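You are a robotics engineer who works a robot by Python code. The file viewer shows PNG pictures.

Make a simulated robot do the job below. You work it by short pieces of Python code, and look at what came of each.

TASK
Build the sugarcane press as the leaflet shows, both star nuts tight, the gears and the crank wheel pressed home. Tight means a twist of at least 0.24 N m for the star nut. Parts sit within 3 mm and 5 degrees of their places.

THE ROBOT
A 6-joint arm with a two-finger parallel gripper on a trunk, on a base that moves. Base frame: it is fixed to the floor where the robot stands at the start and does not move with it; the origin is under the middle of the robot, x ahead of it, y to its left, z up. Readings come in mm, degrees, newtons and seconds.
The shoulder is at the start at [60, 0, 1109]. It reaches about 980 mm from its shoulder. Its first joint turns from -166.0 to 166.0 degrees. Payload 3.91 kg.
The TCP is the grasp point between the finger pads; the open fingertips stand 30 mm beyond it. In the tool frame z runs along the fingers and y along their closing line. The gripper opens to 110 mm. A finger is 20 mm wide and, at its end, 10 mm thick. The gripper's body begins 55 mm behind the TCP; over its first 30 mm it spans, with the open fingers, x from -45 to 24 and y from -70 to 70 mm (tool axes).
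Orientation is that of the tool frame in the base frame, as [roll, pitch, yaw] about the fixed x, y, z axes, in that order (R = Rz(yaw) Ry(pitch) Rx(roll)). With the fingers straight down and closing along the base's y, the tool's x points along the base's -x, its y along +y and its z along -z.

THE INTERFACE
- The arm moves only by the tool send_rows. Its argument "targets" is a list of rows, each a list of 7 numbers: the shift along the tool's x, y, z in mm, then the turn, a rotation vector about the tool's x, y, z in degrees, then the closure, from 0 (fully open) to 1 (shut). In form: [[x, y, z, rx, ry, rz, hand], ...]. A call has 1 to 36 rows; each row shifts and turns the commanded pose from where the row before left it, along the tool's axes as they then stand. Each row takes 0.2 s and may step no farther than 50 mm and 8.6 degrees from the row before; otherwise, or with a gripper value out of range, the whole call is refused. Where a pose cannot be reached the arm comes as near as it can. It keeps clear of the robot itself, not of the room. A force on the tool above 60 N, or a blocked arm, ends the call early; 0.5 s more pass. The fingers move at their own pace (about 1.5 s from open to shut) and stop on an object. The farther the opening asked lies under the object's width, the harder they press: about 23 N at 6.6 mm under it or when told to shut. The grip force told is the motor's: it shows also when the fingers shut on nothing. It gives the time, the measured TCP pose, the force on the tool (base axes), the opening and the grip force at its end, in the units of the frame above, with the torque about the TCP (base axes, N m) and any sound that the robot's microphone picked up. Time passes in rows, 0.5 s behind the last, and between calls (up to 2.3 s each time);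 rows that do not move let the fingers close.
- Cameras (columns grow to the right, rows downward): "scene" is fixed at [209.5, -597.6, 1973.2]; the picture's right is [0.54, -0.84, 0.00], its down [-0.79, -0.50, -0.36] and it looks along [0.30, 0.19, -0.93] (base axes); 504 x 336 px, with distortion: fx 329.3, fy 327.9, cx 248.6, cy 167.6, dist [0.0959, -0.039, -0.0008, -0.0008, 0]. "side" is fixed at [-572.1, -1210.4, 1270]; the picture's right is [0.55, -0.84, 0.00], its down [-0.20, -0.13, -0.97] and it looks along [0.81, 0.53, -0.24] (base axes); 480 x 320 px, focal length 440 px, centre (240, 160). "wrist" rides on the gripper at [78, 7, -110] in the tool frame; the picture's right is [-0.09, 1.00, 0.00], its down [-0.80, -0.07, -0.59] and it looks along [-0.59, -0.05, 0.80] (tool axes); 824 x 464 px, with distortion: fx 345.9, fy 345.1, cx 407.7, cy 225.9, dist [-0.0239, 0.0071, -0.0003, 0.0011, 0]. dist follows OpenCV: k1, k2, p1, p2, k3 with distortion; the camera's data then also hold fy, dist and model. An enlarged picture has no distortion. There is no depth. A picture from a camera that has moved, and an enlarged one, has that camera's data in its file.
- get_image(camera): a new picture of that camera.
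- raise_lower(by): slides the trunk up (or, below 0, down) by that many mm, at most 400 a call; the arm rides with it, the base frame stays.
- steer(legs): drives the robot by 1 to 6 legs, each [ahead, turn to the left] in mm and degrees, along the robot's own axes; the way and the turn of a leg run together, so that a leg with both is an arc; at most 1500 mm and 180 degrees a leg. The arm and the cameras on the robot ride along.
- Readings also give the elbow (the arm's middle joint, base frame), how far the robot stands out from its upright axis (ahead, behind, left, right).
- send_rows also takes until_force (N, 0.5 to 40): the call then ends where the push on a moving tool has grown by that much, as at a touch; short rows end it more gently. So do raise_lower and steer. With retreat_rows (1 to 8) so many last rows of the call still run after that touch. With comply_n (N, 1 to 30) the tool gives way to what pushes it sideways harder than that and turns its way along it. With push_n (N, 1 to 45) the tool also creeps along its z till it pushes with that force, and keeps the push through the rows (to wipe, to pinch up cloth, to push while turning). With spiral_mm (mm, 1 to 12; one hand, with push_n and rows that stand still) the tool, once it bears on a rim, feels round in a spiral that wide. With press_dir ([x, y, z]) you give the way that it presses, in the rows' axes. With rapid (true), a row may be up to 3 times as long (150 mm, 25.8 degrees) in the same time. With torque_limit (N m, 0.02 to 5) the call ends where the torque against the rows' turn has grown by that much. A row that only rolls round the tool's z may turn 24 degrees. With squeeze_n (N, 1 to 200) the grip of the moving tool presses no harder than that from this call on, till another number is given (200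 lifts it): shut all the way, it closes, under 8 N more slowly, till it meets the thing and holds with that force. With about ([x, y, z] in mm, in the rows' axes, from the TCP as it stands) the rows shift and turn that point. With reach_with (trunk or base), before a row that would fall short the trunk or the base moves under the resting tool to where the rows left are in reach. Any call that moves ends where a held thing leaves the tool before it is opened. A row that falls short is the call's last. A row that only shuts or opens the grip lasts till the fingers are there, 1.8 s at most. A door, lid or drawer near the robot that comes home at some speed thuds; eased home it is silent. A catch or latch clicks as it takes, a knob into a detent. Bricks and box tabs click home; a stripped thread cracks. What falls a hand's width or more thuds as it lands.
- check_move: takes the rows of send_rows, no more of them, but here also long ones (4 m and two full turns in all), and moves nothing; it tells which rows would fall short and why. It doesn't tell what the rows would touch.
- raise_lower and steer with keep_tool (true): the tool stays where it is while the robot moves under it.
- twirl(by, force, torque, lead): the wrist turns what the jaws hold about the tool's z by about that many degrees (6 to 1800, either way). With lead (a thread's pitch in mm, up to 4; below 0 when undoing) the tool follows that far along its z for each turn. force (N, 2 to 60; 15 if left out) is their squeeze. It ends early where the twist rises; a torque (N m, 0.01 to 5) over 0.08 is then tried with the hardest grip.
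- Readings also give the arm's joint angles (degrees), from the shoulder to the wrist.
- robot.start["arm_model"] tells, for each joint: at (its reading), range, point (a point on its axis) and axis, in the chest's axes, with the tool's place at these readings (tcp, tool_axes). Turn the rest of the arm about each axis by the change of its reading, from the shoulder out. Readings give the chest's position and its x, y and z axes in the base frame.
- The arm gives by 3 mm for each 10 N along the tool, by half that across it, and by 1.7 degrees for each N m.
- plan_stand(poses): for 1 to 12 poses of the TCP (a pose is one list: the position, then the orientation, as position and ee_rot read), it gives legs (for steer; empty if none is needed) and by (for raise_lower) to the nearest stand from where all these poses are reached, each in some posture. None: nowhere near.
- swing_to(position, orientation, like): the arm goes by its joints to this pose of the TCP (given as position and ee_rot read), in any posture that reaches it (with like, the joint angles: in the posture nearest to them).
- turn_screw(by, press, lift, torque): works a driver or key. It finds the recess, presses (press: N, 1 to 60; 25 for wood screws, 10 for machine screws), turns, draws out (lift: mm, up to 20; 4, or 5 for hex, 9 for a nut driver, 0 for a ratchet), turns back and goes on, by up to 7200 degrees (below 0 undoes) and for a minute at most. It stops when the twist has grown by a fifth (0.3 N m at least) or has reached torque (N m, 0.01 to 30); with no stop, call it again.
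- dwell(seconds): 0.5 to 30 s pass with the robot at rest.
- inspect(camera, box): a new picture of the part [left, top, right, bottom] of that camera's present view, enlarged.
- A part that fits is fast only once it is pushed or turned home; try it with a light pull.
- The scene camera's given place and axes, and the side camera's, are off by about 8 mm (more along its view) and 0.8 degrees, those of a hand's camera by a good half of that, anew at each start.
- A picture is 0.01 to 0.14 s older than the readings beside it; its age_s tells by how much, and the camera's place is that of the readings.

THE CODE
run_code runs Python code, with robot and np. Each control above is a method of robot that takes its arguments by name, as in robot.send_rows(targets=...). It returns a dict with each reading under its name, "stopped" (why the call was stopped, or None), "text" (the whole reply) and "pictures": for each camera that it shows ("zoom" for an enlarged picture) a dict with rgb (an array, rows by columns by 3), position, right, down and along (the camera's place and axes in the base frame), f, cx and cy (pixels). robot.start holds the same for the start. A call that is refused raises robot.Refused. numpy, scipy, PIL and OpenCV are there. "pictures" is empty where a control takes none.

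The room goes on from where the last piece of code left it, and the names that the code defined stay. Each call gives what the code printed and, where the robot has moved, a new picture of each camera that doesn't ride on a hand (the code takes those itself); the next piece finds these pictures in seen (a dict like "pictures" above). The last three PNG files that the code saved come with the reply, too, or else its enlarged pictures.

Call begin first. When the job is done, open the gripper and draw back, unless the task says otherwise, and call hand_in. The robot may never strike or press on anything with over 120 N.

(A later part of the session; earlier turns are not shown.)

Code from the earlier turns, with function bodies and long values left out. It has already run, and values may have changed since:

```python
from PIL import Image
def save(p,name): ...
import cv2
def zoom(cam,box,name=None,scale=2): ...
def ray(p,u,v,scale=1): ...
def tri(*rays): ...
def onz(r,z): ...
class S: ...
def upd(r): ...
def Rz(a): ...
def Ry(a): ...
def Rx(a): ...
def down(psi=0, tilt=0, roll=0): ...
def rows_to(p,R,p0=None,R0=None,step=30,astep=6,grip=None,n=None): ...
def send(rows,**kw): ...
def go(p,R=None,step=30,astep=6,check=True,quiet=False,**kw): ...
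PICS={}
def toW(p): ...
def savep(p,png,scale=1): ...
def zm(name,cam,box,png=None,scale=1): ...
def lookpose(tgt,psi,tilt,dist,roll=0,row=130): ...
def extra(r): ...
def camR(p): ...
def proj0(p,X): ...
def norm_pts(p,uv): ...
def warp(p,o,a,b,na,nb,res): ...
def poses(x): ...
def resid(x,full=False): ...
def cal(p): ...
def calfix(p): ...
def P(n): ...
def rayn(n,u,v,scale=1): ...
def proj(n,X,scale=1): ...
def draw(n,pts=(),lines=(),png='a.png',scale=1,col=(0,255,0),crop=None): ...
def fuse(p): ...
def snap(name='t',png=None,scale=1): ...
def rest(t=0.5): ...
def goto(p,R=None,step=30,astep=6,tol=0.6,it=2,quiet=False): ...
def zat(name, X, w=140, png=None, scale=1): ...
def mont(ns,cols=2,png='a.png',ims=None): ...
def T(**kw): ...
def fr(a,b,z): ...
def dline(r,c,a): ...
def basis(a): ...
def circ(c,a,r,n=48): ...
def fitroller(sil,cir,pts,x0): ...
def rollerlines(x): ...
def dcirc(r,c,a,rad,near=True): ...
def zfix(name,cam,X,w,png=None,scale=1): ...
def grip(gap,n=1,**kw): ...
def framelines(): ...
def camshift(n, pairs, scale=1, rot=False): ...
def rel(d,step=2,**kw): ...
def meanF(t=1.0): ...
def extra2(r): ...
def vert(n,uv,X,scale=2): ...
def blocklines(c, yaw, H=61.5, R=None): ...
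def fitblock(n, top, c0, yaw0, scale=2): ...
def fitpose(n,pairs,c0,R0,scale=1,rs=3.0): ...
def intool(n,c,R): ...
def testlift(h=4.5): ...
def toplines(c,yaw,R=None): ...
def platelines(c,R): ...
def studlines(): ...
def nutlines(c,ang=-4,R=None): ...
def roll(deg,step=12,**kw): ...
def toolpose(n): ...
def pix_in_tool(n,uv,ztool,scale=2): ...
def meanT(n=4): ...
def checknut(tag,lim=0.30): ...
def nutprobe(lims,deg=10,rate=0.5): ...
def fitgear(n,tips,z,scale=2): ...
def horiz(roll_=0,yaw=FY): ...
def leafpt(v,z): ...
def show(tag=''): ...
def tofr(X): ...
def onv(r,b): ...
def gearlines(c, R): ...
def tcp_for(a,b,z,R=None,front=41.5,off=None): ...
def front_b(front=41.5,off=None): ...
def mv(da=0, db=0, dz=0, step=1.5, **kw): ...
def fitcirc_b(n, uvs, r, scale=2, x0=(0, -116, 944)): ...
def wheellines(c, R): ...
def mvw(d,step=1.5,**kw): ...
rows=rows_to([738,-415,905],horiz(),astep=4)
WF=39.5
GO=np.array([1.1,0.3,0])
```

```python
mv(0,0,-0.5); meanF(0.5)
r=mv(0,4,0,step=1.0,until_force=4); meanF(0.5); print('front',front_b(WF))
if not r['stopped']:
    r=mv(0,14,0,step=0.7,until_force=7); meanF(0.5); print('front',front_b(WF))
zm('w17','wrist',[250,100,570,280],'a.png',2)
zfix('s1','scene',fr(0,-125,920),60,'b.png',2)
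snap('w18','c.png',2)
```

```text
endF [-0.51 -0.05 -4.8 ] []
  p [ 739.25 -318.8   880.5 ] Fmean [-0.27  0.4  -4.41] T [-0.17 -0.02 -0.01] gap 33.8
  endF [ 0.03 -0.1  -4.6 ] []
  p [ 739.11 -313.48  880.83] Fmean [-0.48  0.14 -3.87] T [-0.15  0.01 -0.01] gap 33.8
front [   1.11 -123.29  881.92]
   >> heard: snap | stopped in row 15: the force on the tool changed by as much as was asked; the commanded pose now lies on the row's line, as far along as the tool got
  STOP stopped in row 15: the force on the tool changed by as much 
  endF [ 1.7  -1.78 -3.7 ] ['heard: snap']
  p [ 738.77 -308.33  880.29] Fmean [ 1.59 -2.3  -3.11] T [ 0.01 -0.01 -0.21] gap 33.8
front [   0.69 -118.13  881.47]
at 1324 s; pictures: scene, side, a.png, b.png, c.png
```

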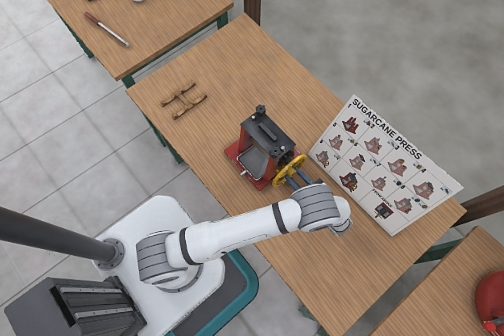

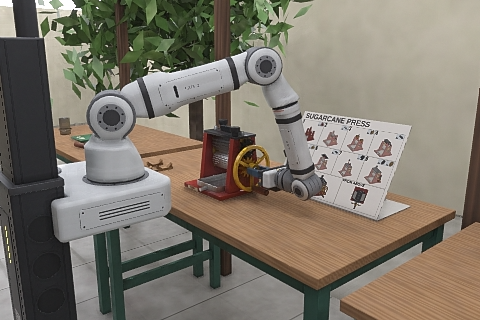

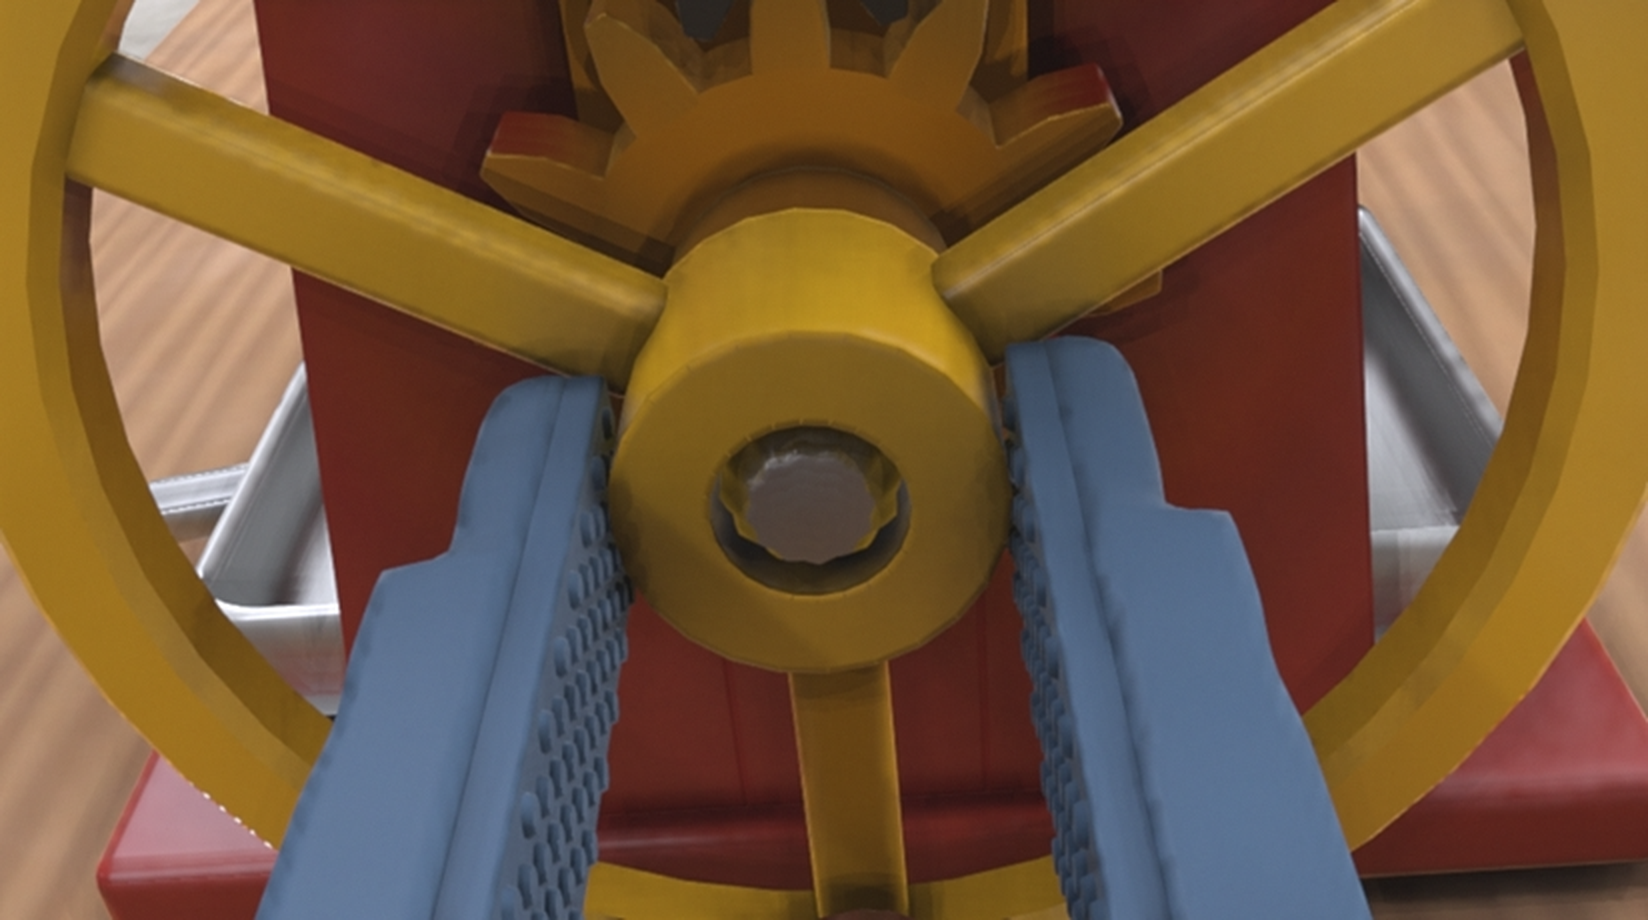

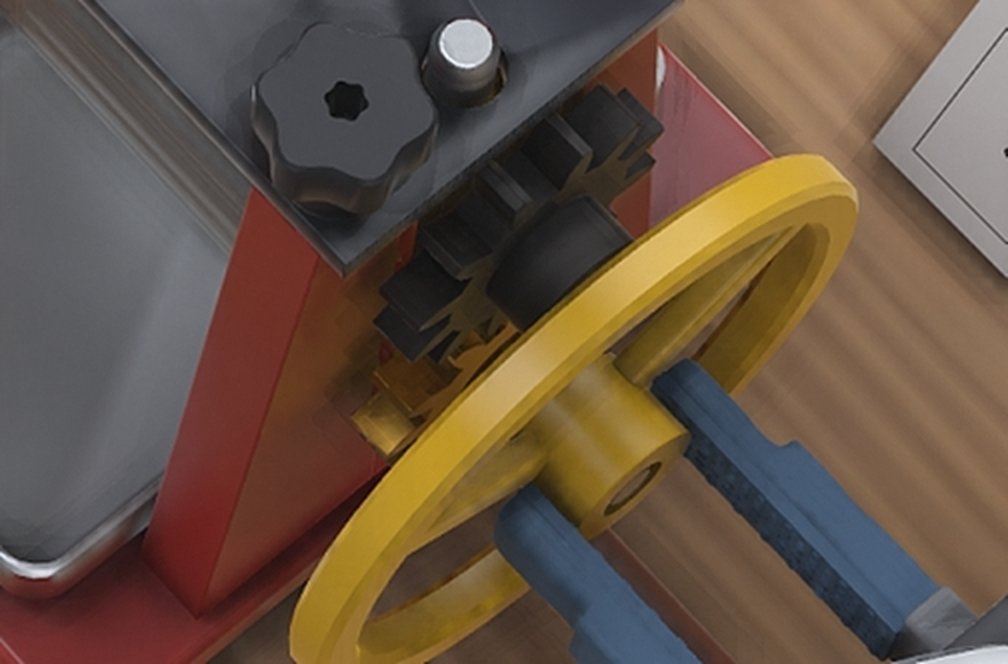

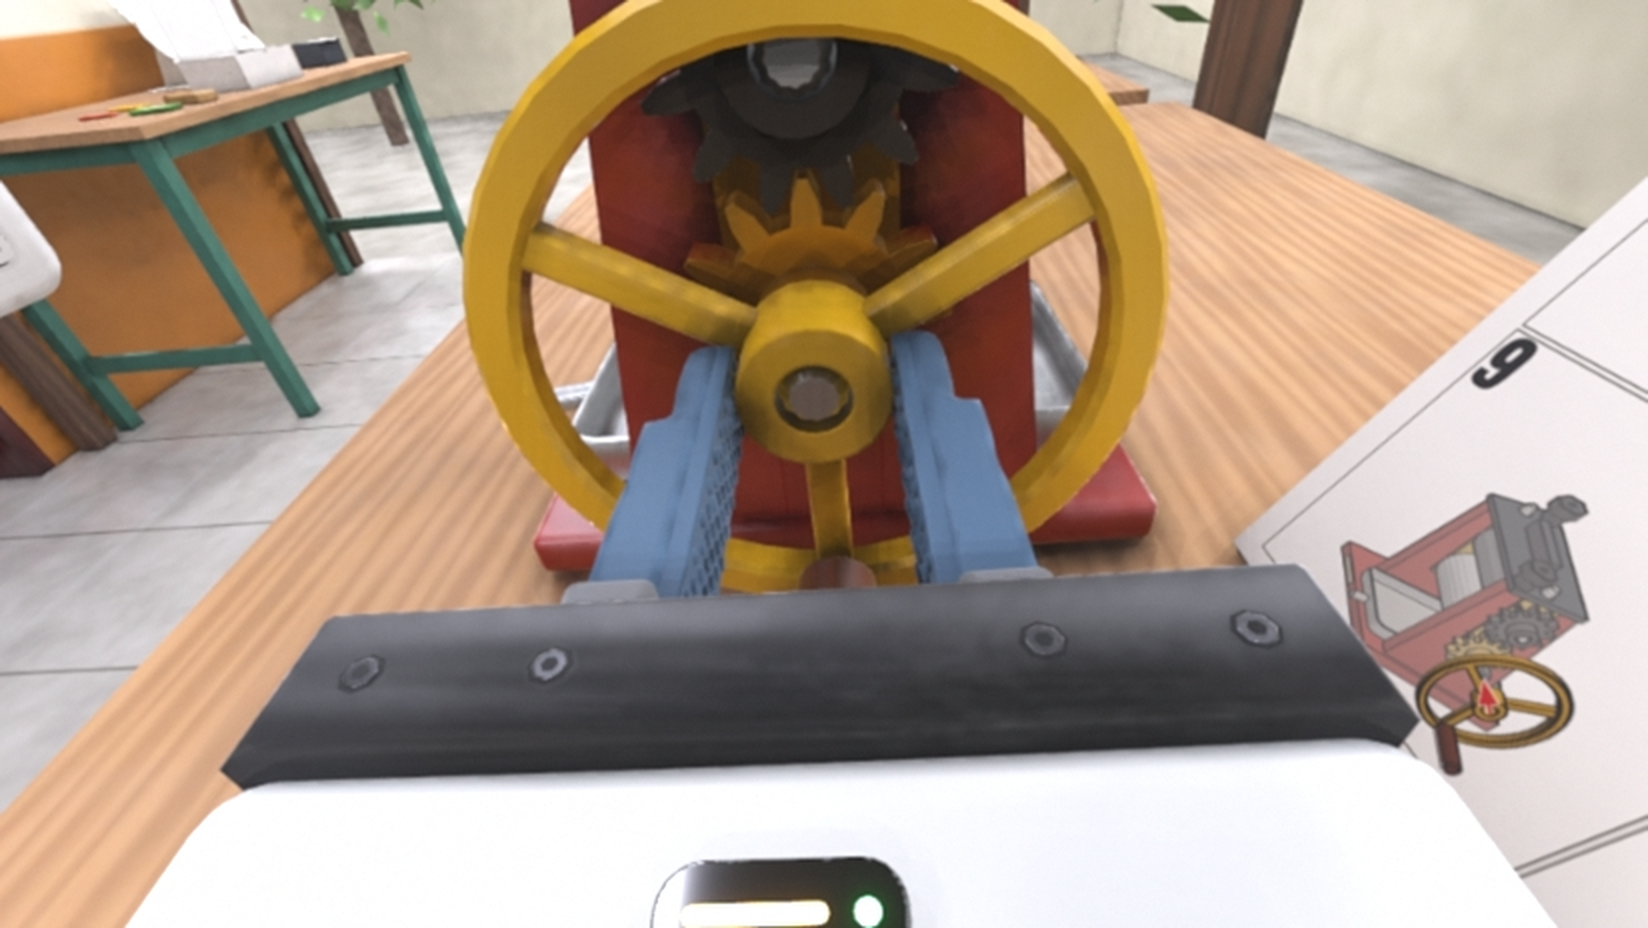

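```python
mv(0.3,0,0)
r=mv(0,3,0,step=0.7); meanF(0.5); print('front',front_b(WF))
zm('w19','wrist',[350,165,470,233])
r=mv(0,-3.6,0,step=0.7); meanF(0.5); print('front',front_b(WF))
for k in range(3):
    r=mv(0,-1.2,0,step=0.6); F=meanF(0.5); print('front',front_b(WF))
    if F[1]>4: break
zm('w20','wrist',[350,165,470,233])
Image.fromarray(np.vstack([PICS['w19']['rgb'],PICS['w20']['rgb']]).astype(np.uint8)).save('a.png')
```

```text
endF [ 0.23 -1.08 -3.9 ] []
  endF [-1.23 -6.23 -4.6 ] []
  p [ 738.8  -308.25  880.28] Fmean [-0.93 -6.33 -3.8 ] T [-0.12  0.01  0.12] gap 33.8
front [   0.75 -118.06  881.45]
  endF [-0.57 -0.18 -3.8 ] []
  p [ 738.79 -308.24  880.35] Fmean [-1.09 -0.11 -3.32] T [ 0.01  0.   -0.18] gap 33.8
front [   0.71 -118.05  881.52]
  endF [ 0.44  1.29 -3.9 ] []
  p [ 738.68 -308.28  880.34] Fmean [ 1.16  1.87 -3.47] T [-0.04 -0.02  0.17] gap 33.8
front [   0.57 -118.08  881.5 ]
  endF [-2.08  5.43 -3.3 ] []
  p [ 738.93 -308.7   880.35] Fmean [-0.2   5.85 -3.37] T [-0.06 -0.03  0.04] gap 33.8
front [   0.8  -118.51  881.51]
at 1331 s; pictures: scene, side, a.png
```

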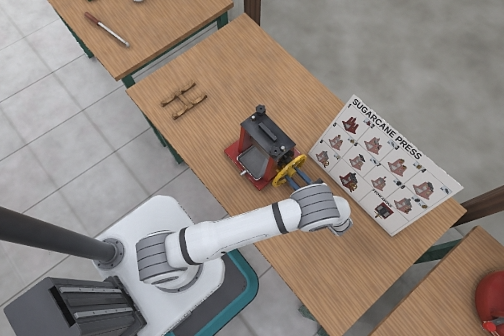

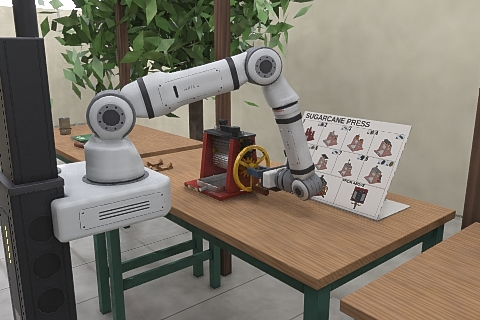

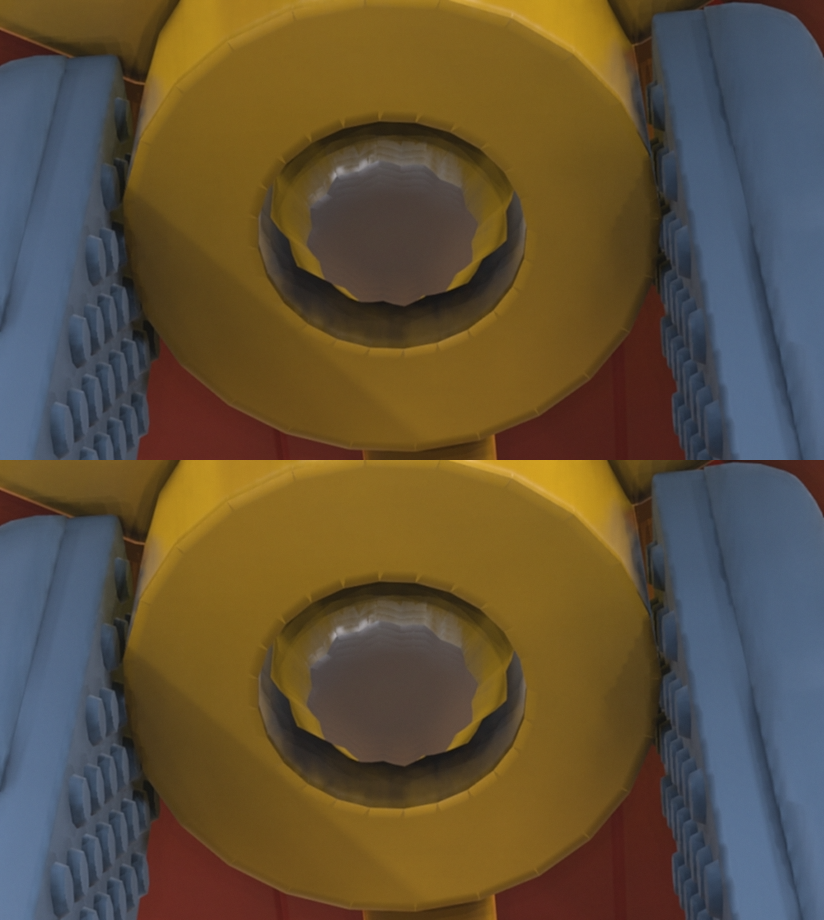

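```python
r=mv(0,2.0,0,step=0.7); meanF(0.5); print('front',front_b(WF))
grip(50); meanF(0.5)
mv(0,-30,0,step=6); 
go([738,-400,895],horiz(),step=15); grip(100)
goto([738,-425,905],horiz(),step=15)
snap('f1','a.png',2)
zfix('s1','side',fr(0,-70,895),150,'b.png',2)
zfix('s2','scene',fr(0,-50,920),110,'c.png',2)
```

```text
endF [ 1.34  1.77 -3.7 ] []
  p [ 738.93 -308.74  880.33] Fmean [ 1.44  2.02 -3.52] T [-0.06 -0.03  0.18] gap 33.8
front [   0.82 -118.54  881.49]
   >> mean force: [0.53, 0.71, -1.1]
grip p [ 738.58 -307.18  881.7 ] rot [ 0.05 -0.09  0.  ] F [-1.44  0.61  0.3 ] T [ 0.04  0.   -0.06] gap 50.1 gf 0.2 stop: None
  p [ 738.78 -308.84  880.3 ] Fmean [-0.25  0.08 -0.19] T [0.   0.02 0.01] gap 50.1
  endF [0.71 0.74 0.7 ] []
go p [ 738.34 -400.43  895.8 ] rot [ 0.1  -0.17 -0.1 ] F [ 0.29  0.09 -0.3 ] T [-0.03  0.05  0.  ] gap 50.1 gf 0.1 stop: None
   >> mean force: [0.01, -0.16, -0.2]
grip p [ 738.65 -400.44  895.3 ] rot [ 0.06 -0.08  0.1 ] F [-0.6   0.24  0.3 ] T [-0.    0.01  0.  ] gap 100.2 gf 0.2 stop: None
at p [ 738.24 -425.24  904.48] rot [-0.36  0.28  0.06] F [ 0.05  0.54 -0.6 ] T [-0.03 -0.01  0.03] gap 100.2 gf 0.1 stop: None
at 1341 s; pictures: scene, side, a.png, b.png, c.png
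```

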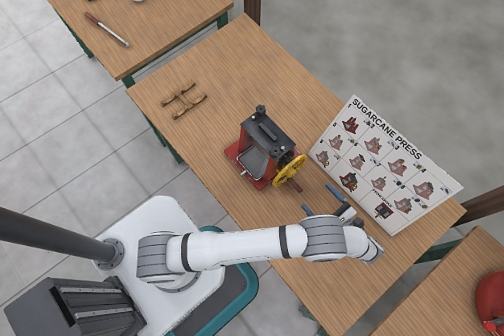

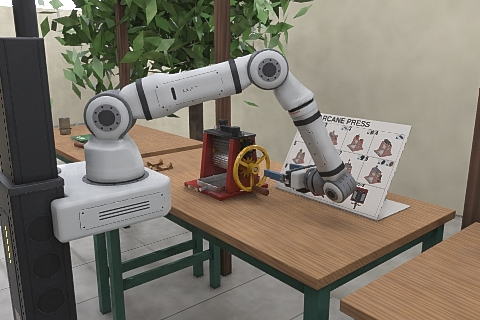

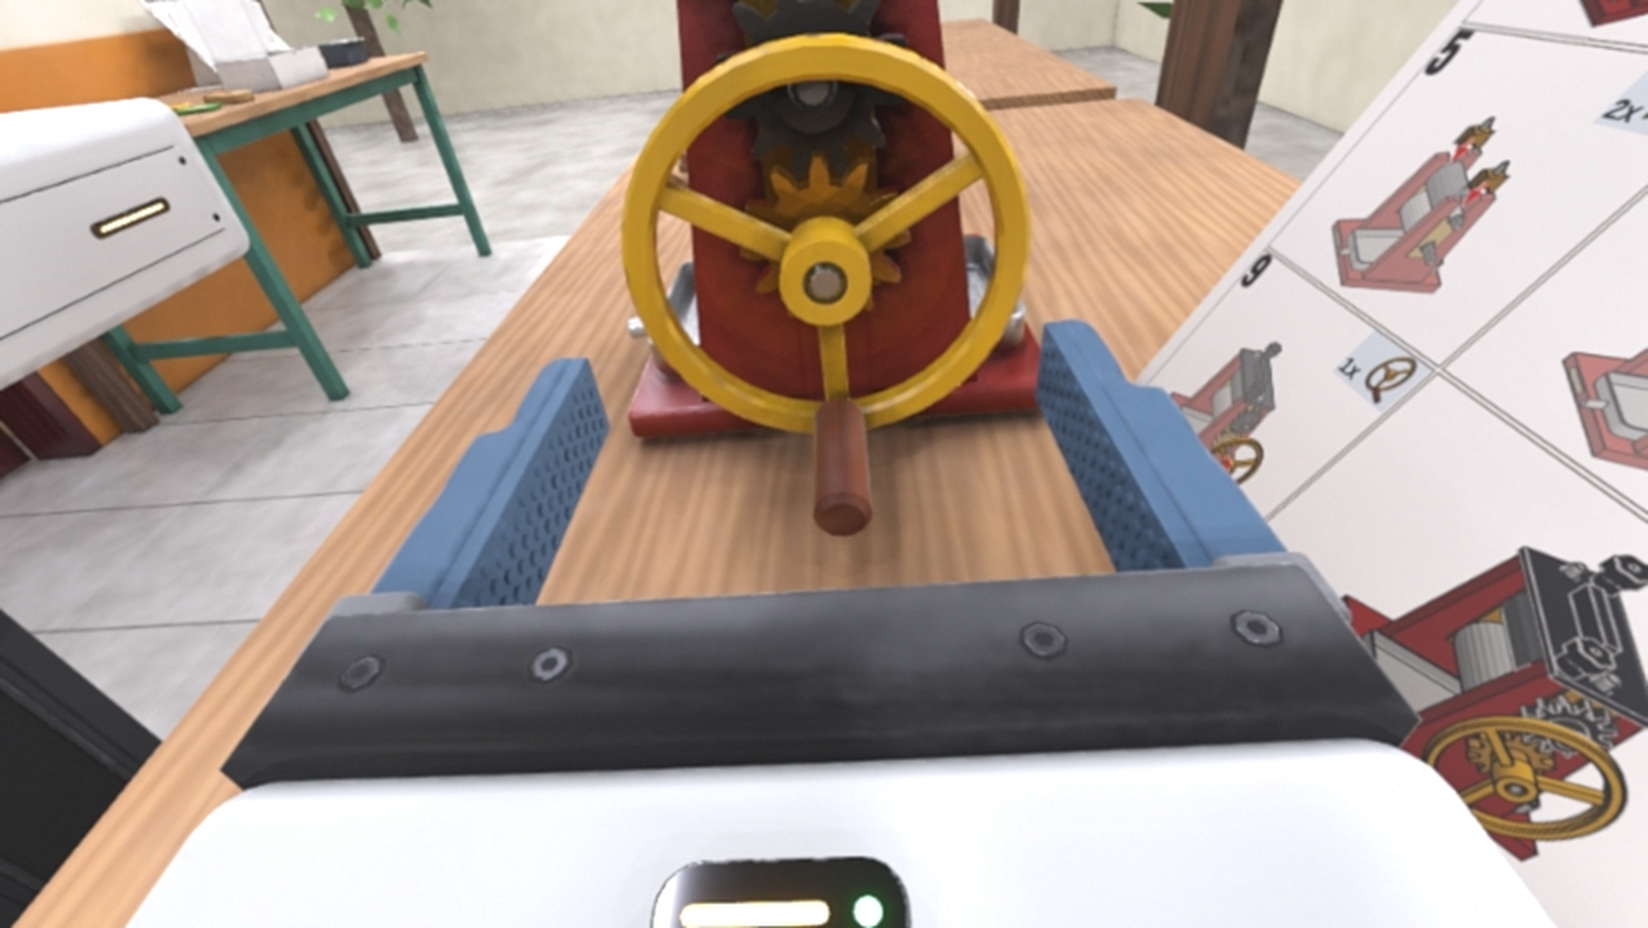

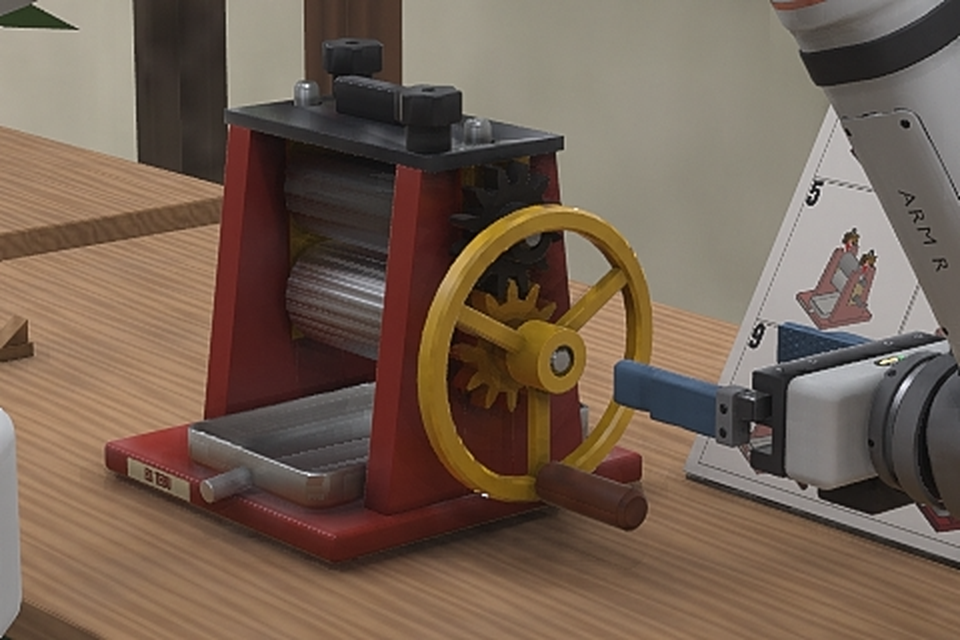

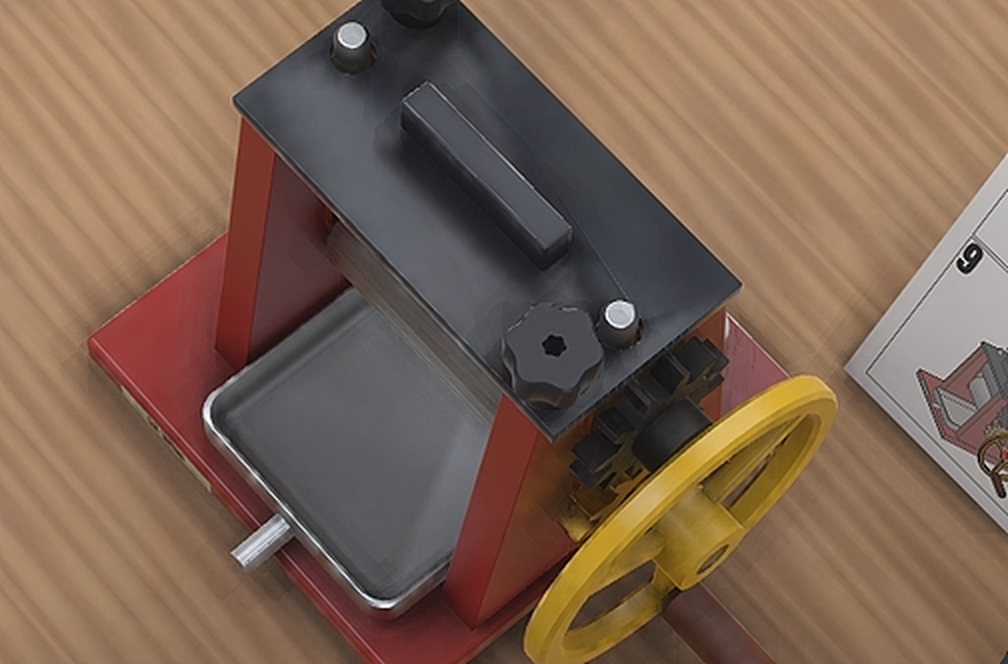

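```python
go([738,-425,1000],horiz(),step=20)
go([720,-440,1040],down(-90),step=25,astep=5); rest()
go([600,-400,1040],down(-30,-5),step=25,astep=6)
goto([590,-274,990],down(0,-20),step=20,astep=5)
snap('f2','a.png',2)
zat('f3',fr(0,-112,905),200,'b.png',2)
zfix('s1','side',np.array([940,-470,880.]),140,'c.png',2)
```

```text
go p [ 737.5  -425.05 1002.8 ] rot [0.27 0.42 0.1 ] F [0.39 0.43 0.3 ] T [-0.01  0.01  0.  ] gap 100.2 gf 0.2 stop: None
go p [ 719.91 -440.05 1038.3 ] rot [  0.2   0.  -90.1] F [ 0.06 -0.19  0.1 ] T [ 0.02 -0.02  0.02] gap 100.2 gf 0.2 stop: None
go p [ 599.46 -399.39 1040.  ] rot [  0.   -5.2 -30.2] F [-0.12  0.07 -0.4 ] T [-0.02  0.04 -0.02] gap 100.2 gf 0.1 stop: None
   >> out of reach, approached as far as the arm can: row 6 (row 6: joint 3 at its end (1 is at the shoulder); short by 16.0 mm and 4.0 degrees)
   >> out of reach, approached as far as the arm can: row 1 (row 1: joint 3 at its end (1 is at the shoulder); short by 16.0 mm and 4.0 degrees)
   >> out of reach, approached as far as the arm can: row 1 (row 1: joint 3 at its end (1 is at the shoulder); short by 15.0 mm and 4.0 degrees)
at p [ 596.58 -302.88 1003.36] rot [  0.61 -16.35  -6.93] F [-0.05 -0.54  0.7 ] T [-0.04  0.02  0.01] gap 100.2 gf 0.1 stop: None
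at 1353 s; pictures: scene, side, a.png, b.png, c.png
```

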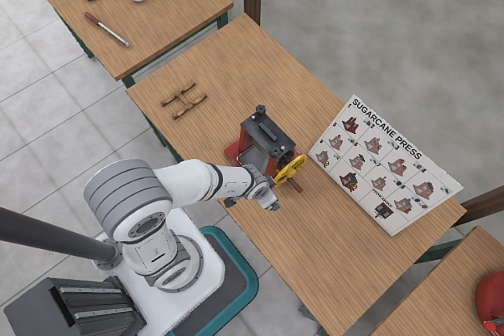

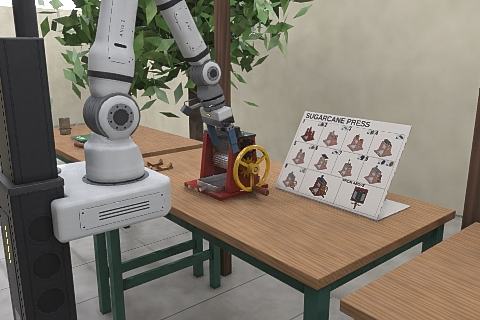

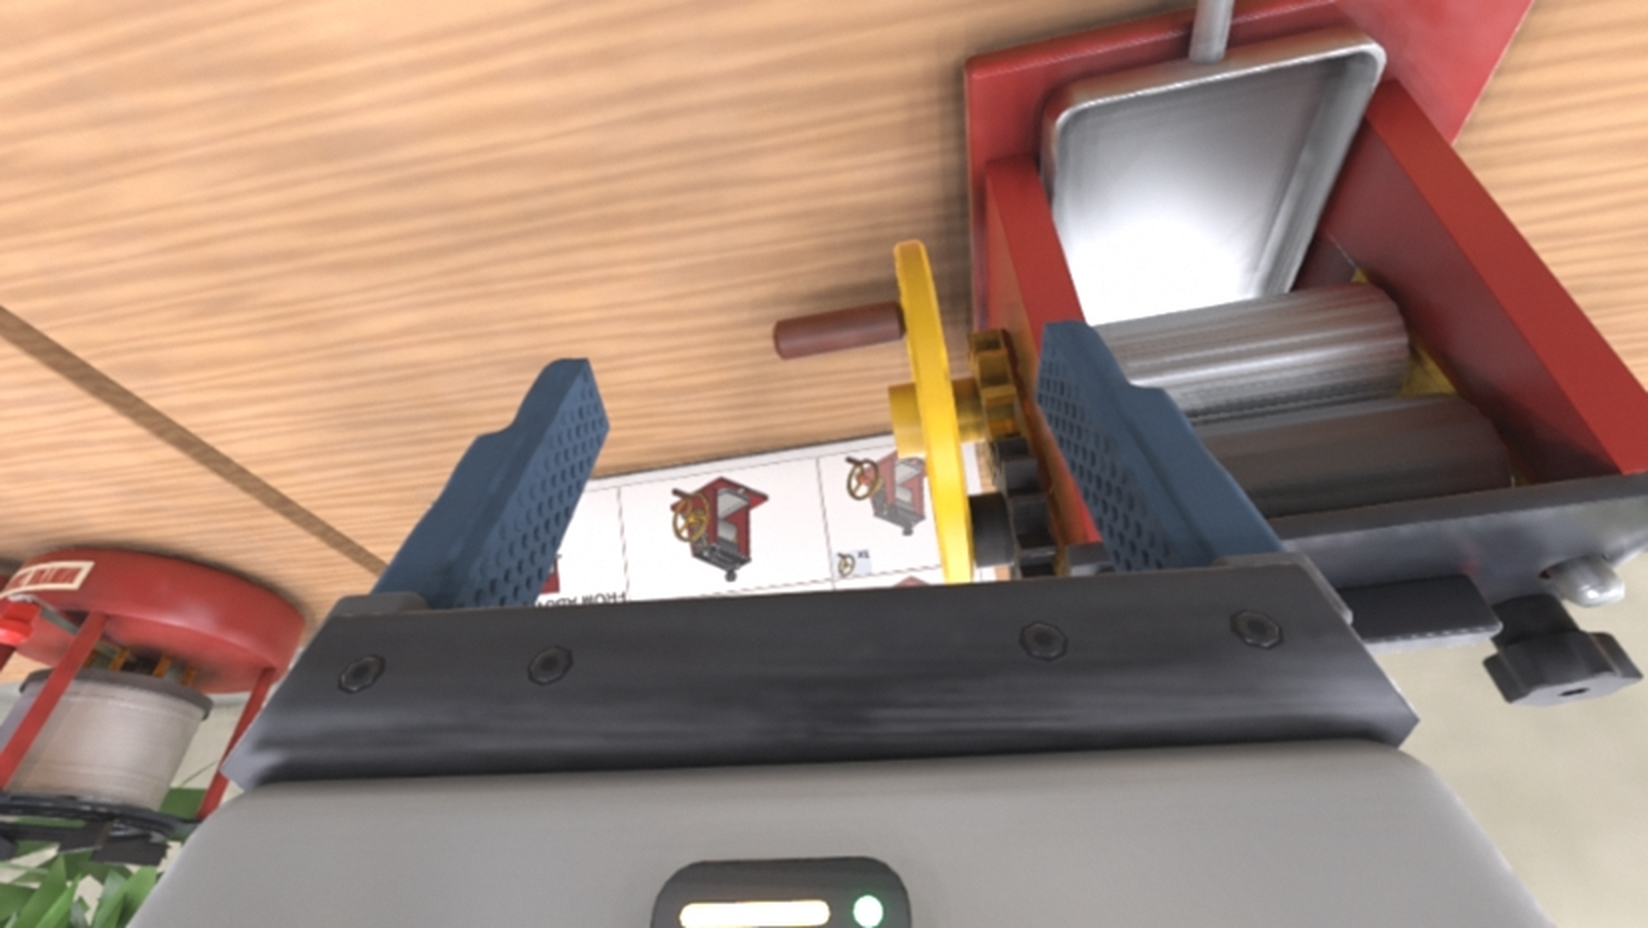

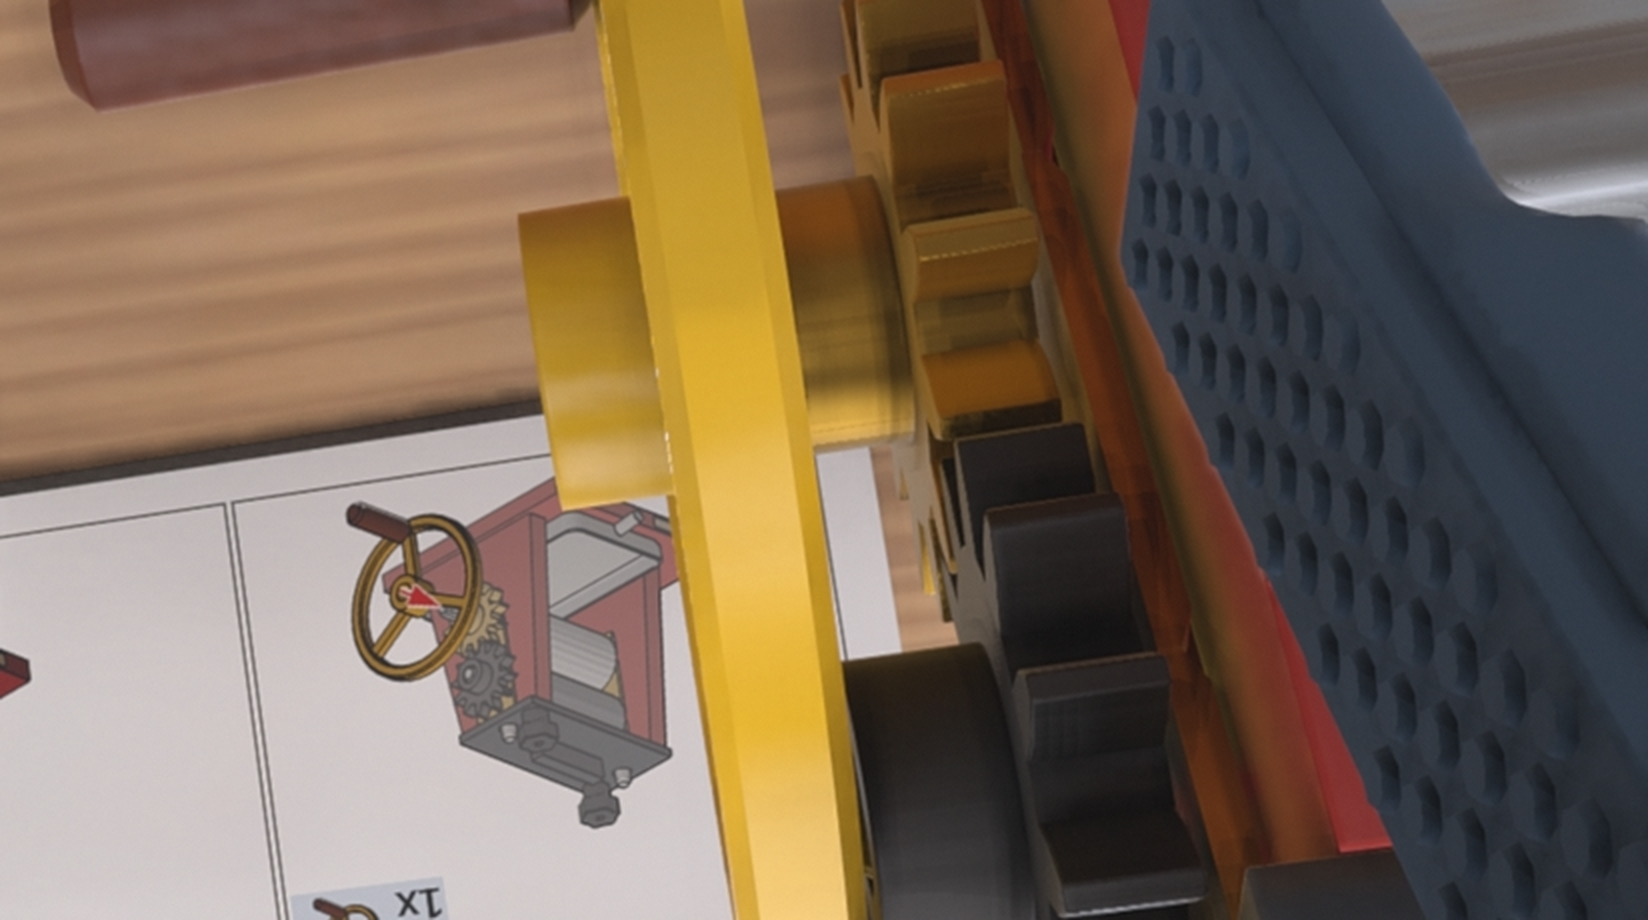

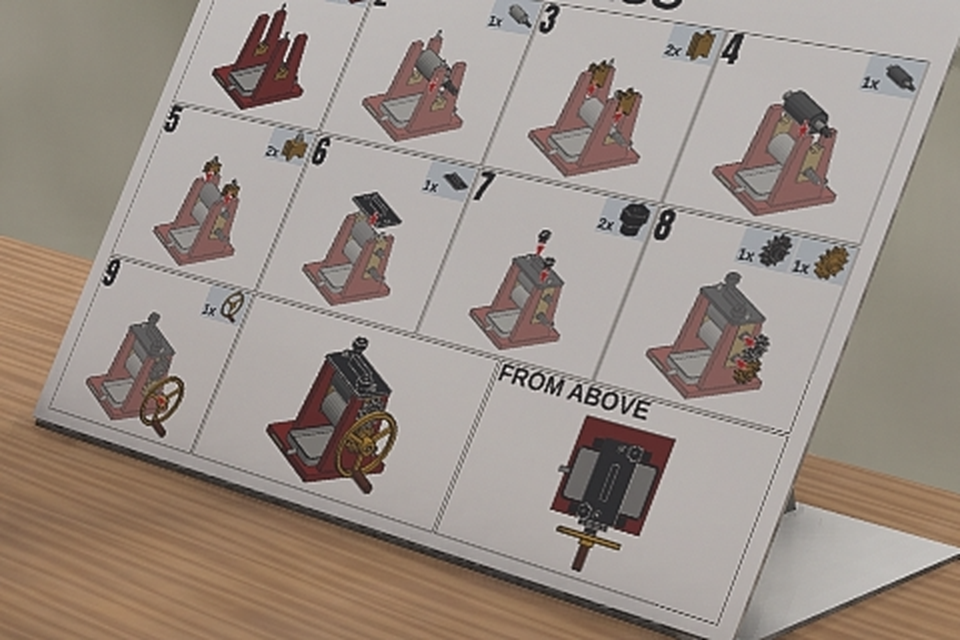

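```python
go([590,-420,1060],down(-30,0),step=20,astep=5)
go([560,-520,1100],down(-45,0),step=25,astep=5); grip(110); rest(2)
a=robot.get_image(camera='scene')['pictures']['scene']['rgb']; b=robot.get_image(camera='side')['pictures']['side']['rgb']
def up(x,s=2): return cv2.resize(np.asarray(x).astype(np.uint8),None,fx=s,fy=s,interpolation=cv2.INTER_CUBIC)
Image.fromarray(np.hstack([up(robot.start['pictures']['scene']['rgb'],1.6),up(a,1.6)])).save('a.png')
Image.fromarray(np.hstack([up(robot.start['pictures']['side']['rgb'],1.7),up(b,1.7)])).save('b.png')
zfix('s1','side',fr(0,-70,895),130,'c.png',2)
```

```text
go p [ 588.27 -419.54 1058.3 ] rot [  0.1   0.4 -30.1] F [ 0.56 -0.46  0.1 ] T [-0.01  0.01 -0.01] gap 100.2 gf 0.1 stop: None
go p [ 562.06 -518.53 1100.8 ] rot [ -0.   0. -45.] F [ 0.23 -0.77 -0.2 ] T [ 0.02 -0.02 -0.04] gap 100.2 gf 0.2 stop: None
   >> mean force: [0.16, 0.16, -0.23]
grip p [ 561.99 -518.97 1100.4 ] rot [ -0.1  -0.1 -45. ] F [-0.09  0.29 -0.4 ] T [ 0.03  0.02 -0.03] gap 109.7 gf 0.0 stop: None
at 1359 s; pictures: scene, side, a.png, b.png, c.png
```

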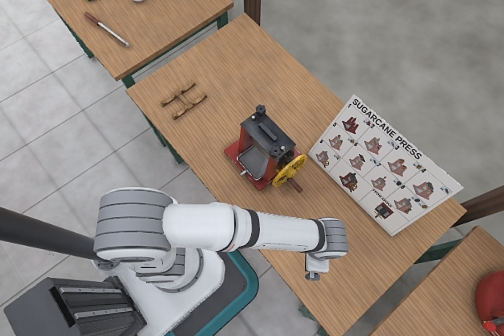

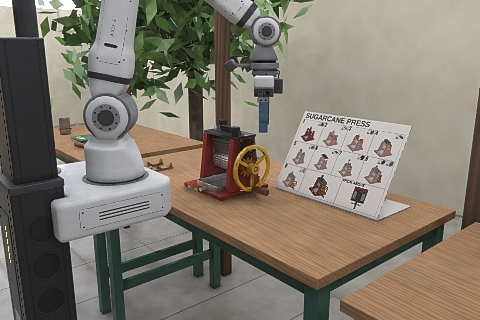

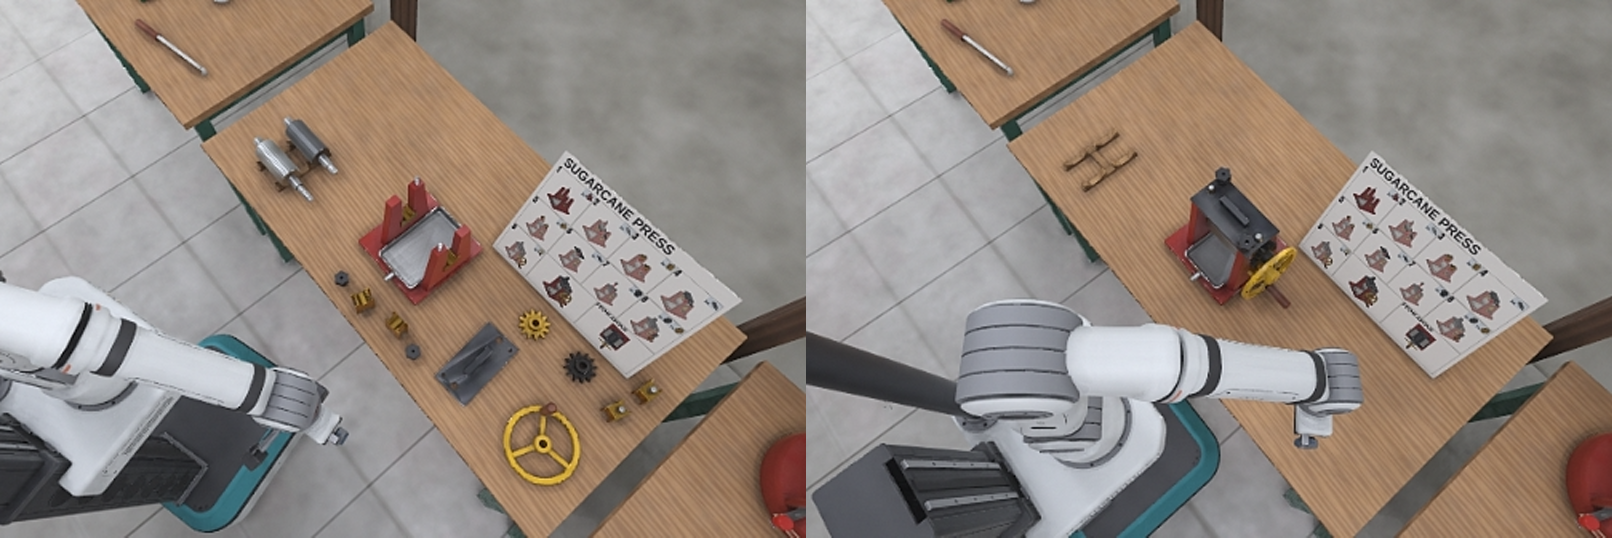

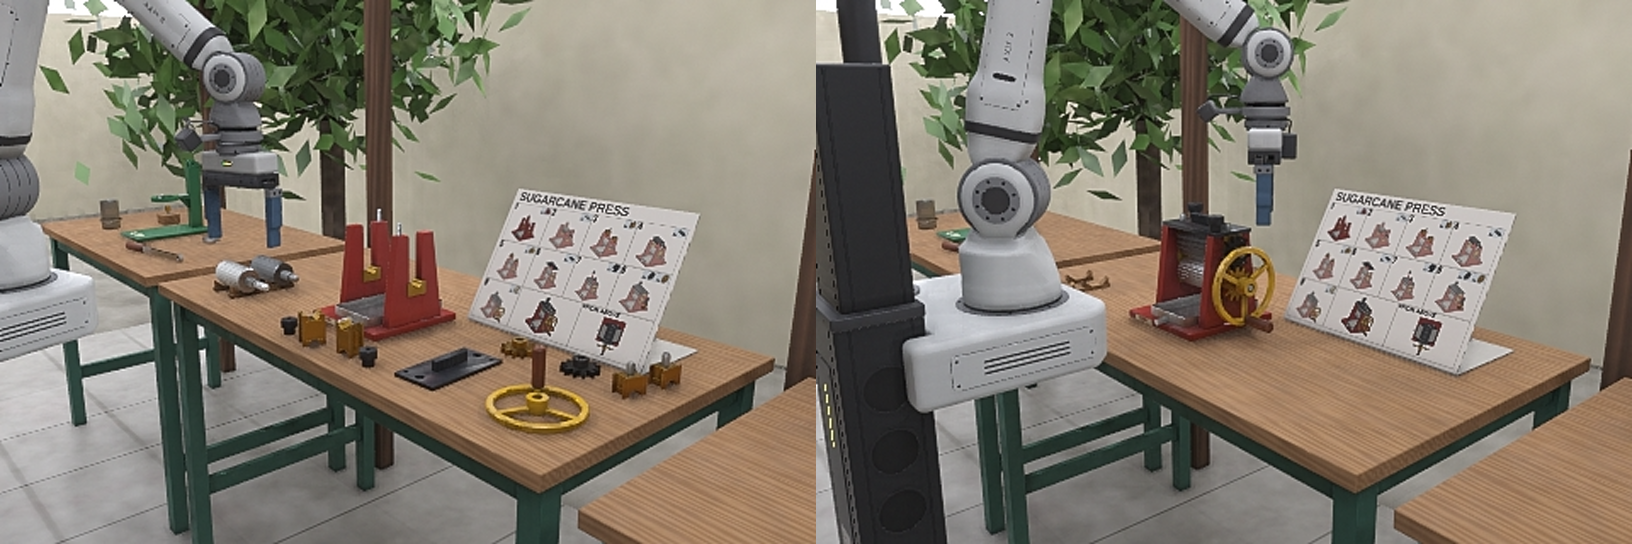

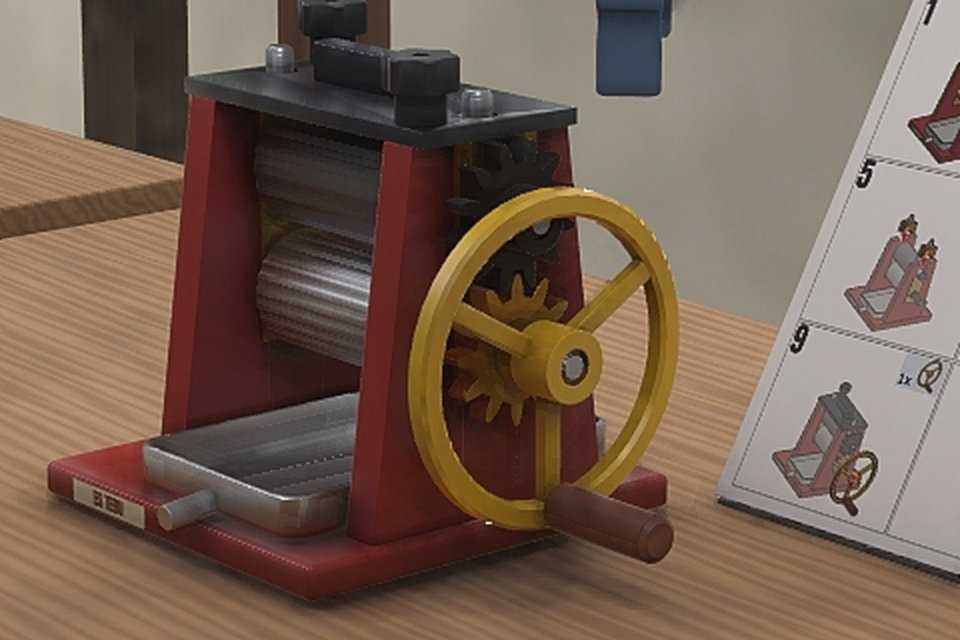

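Request:
hand_in()

```text
Handed in.
```

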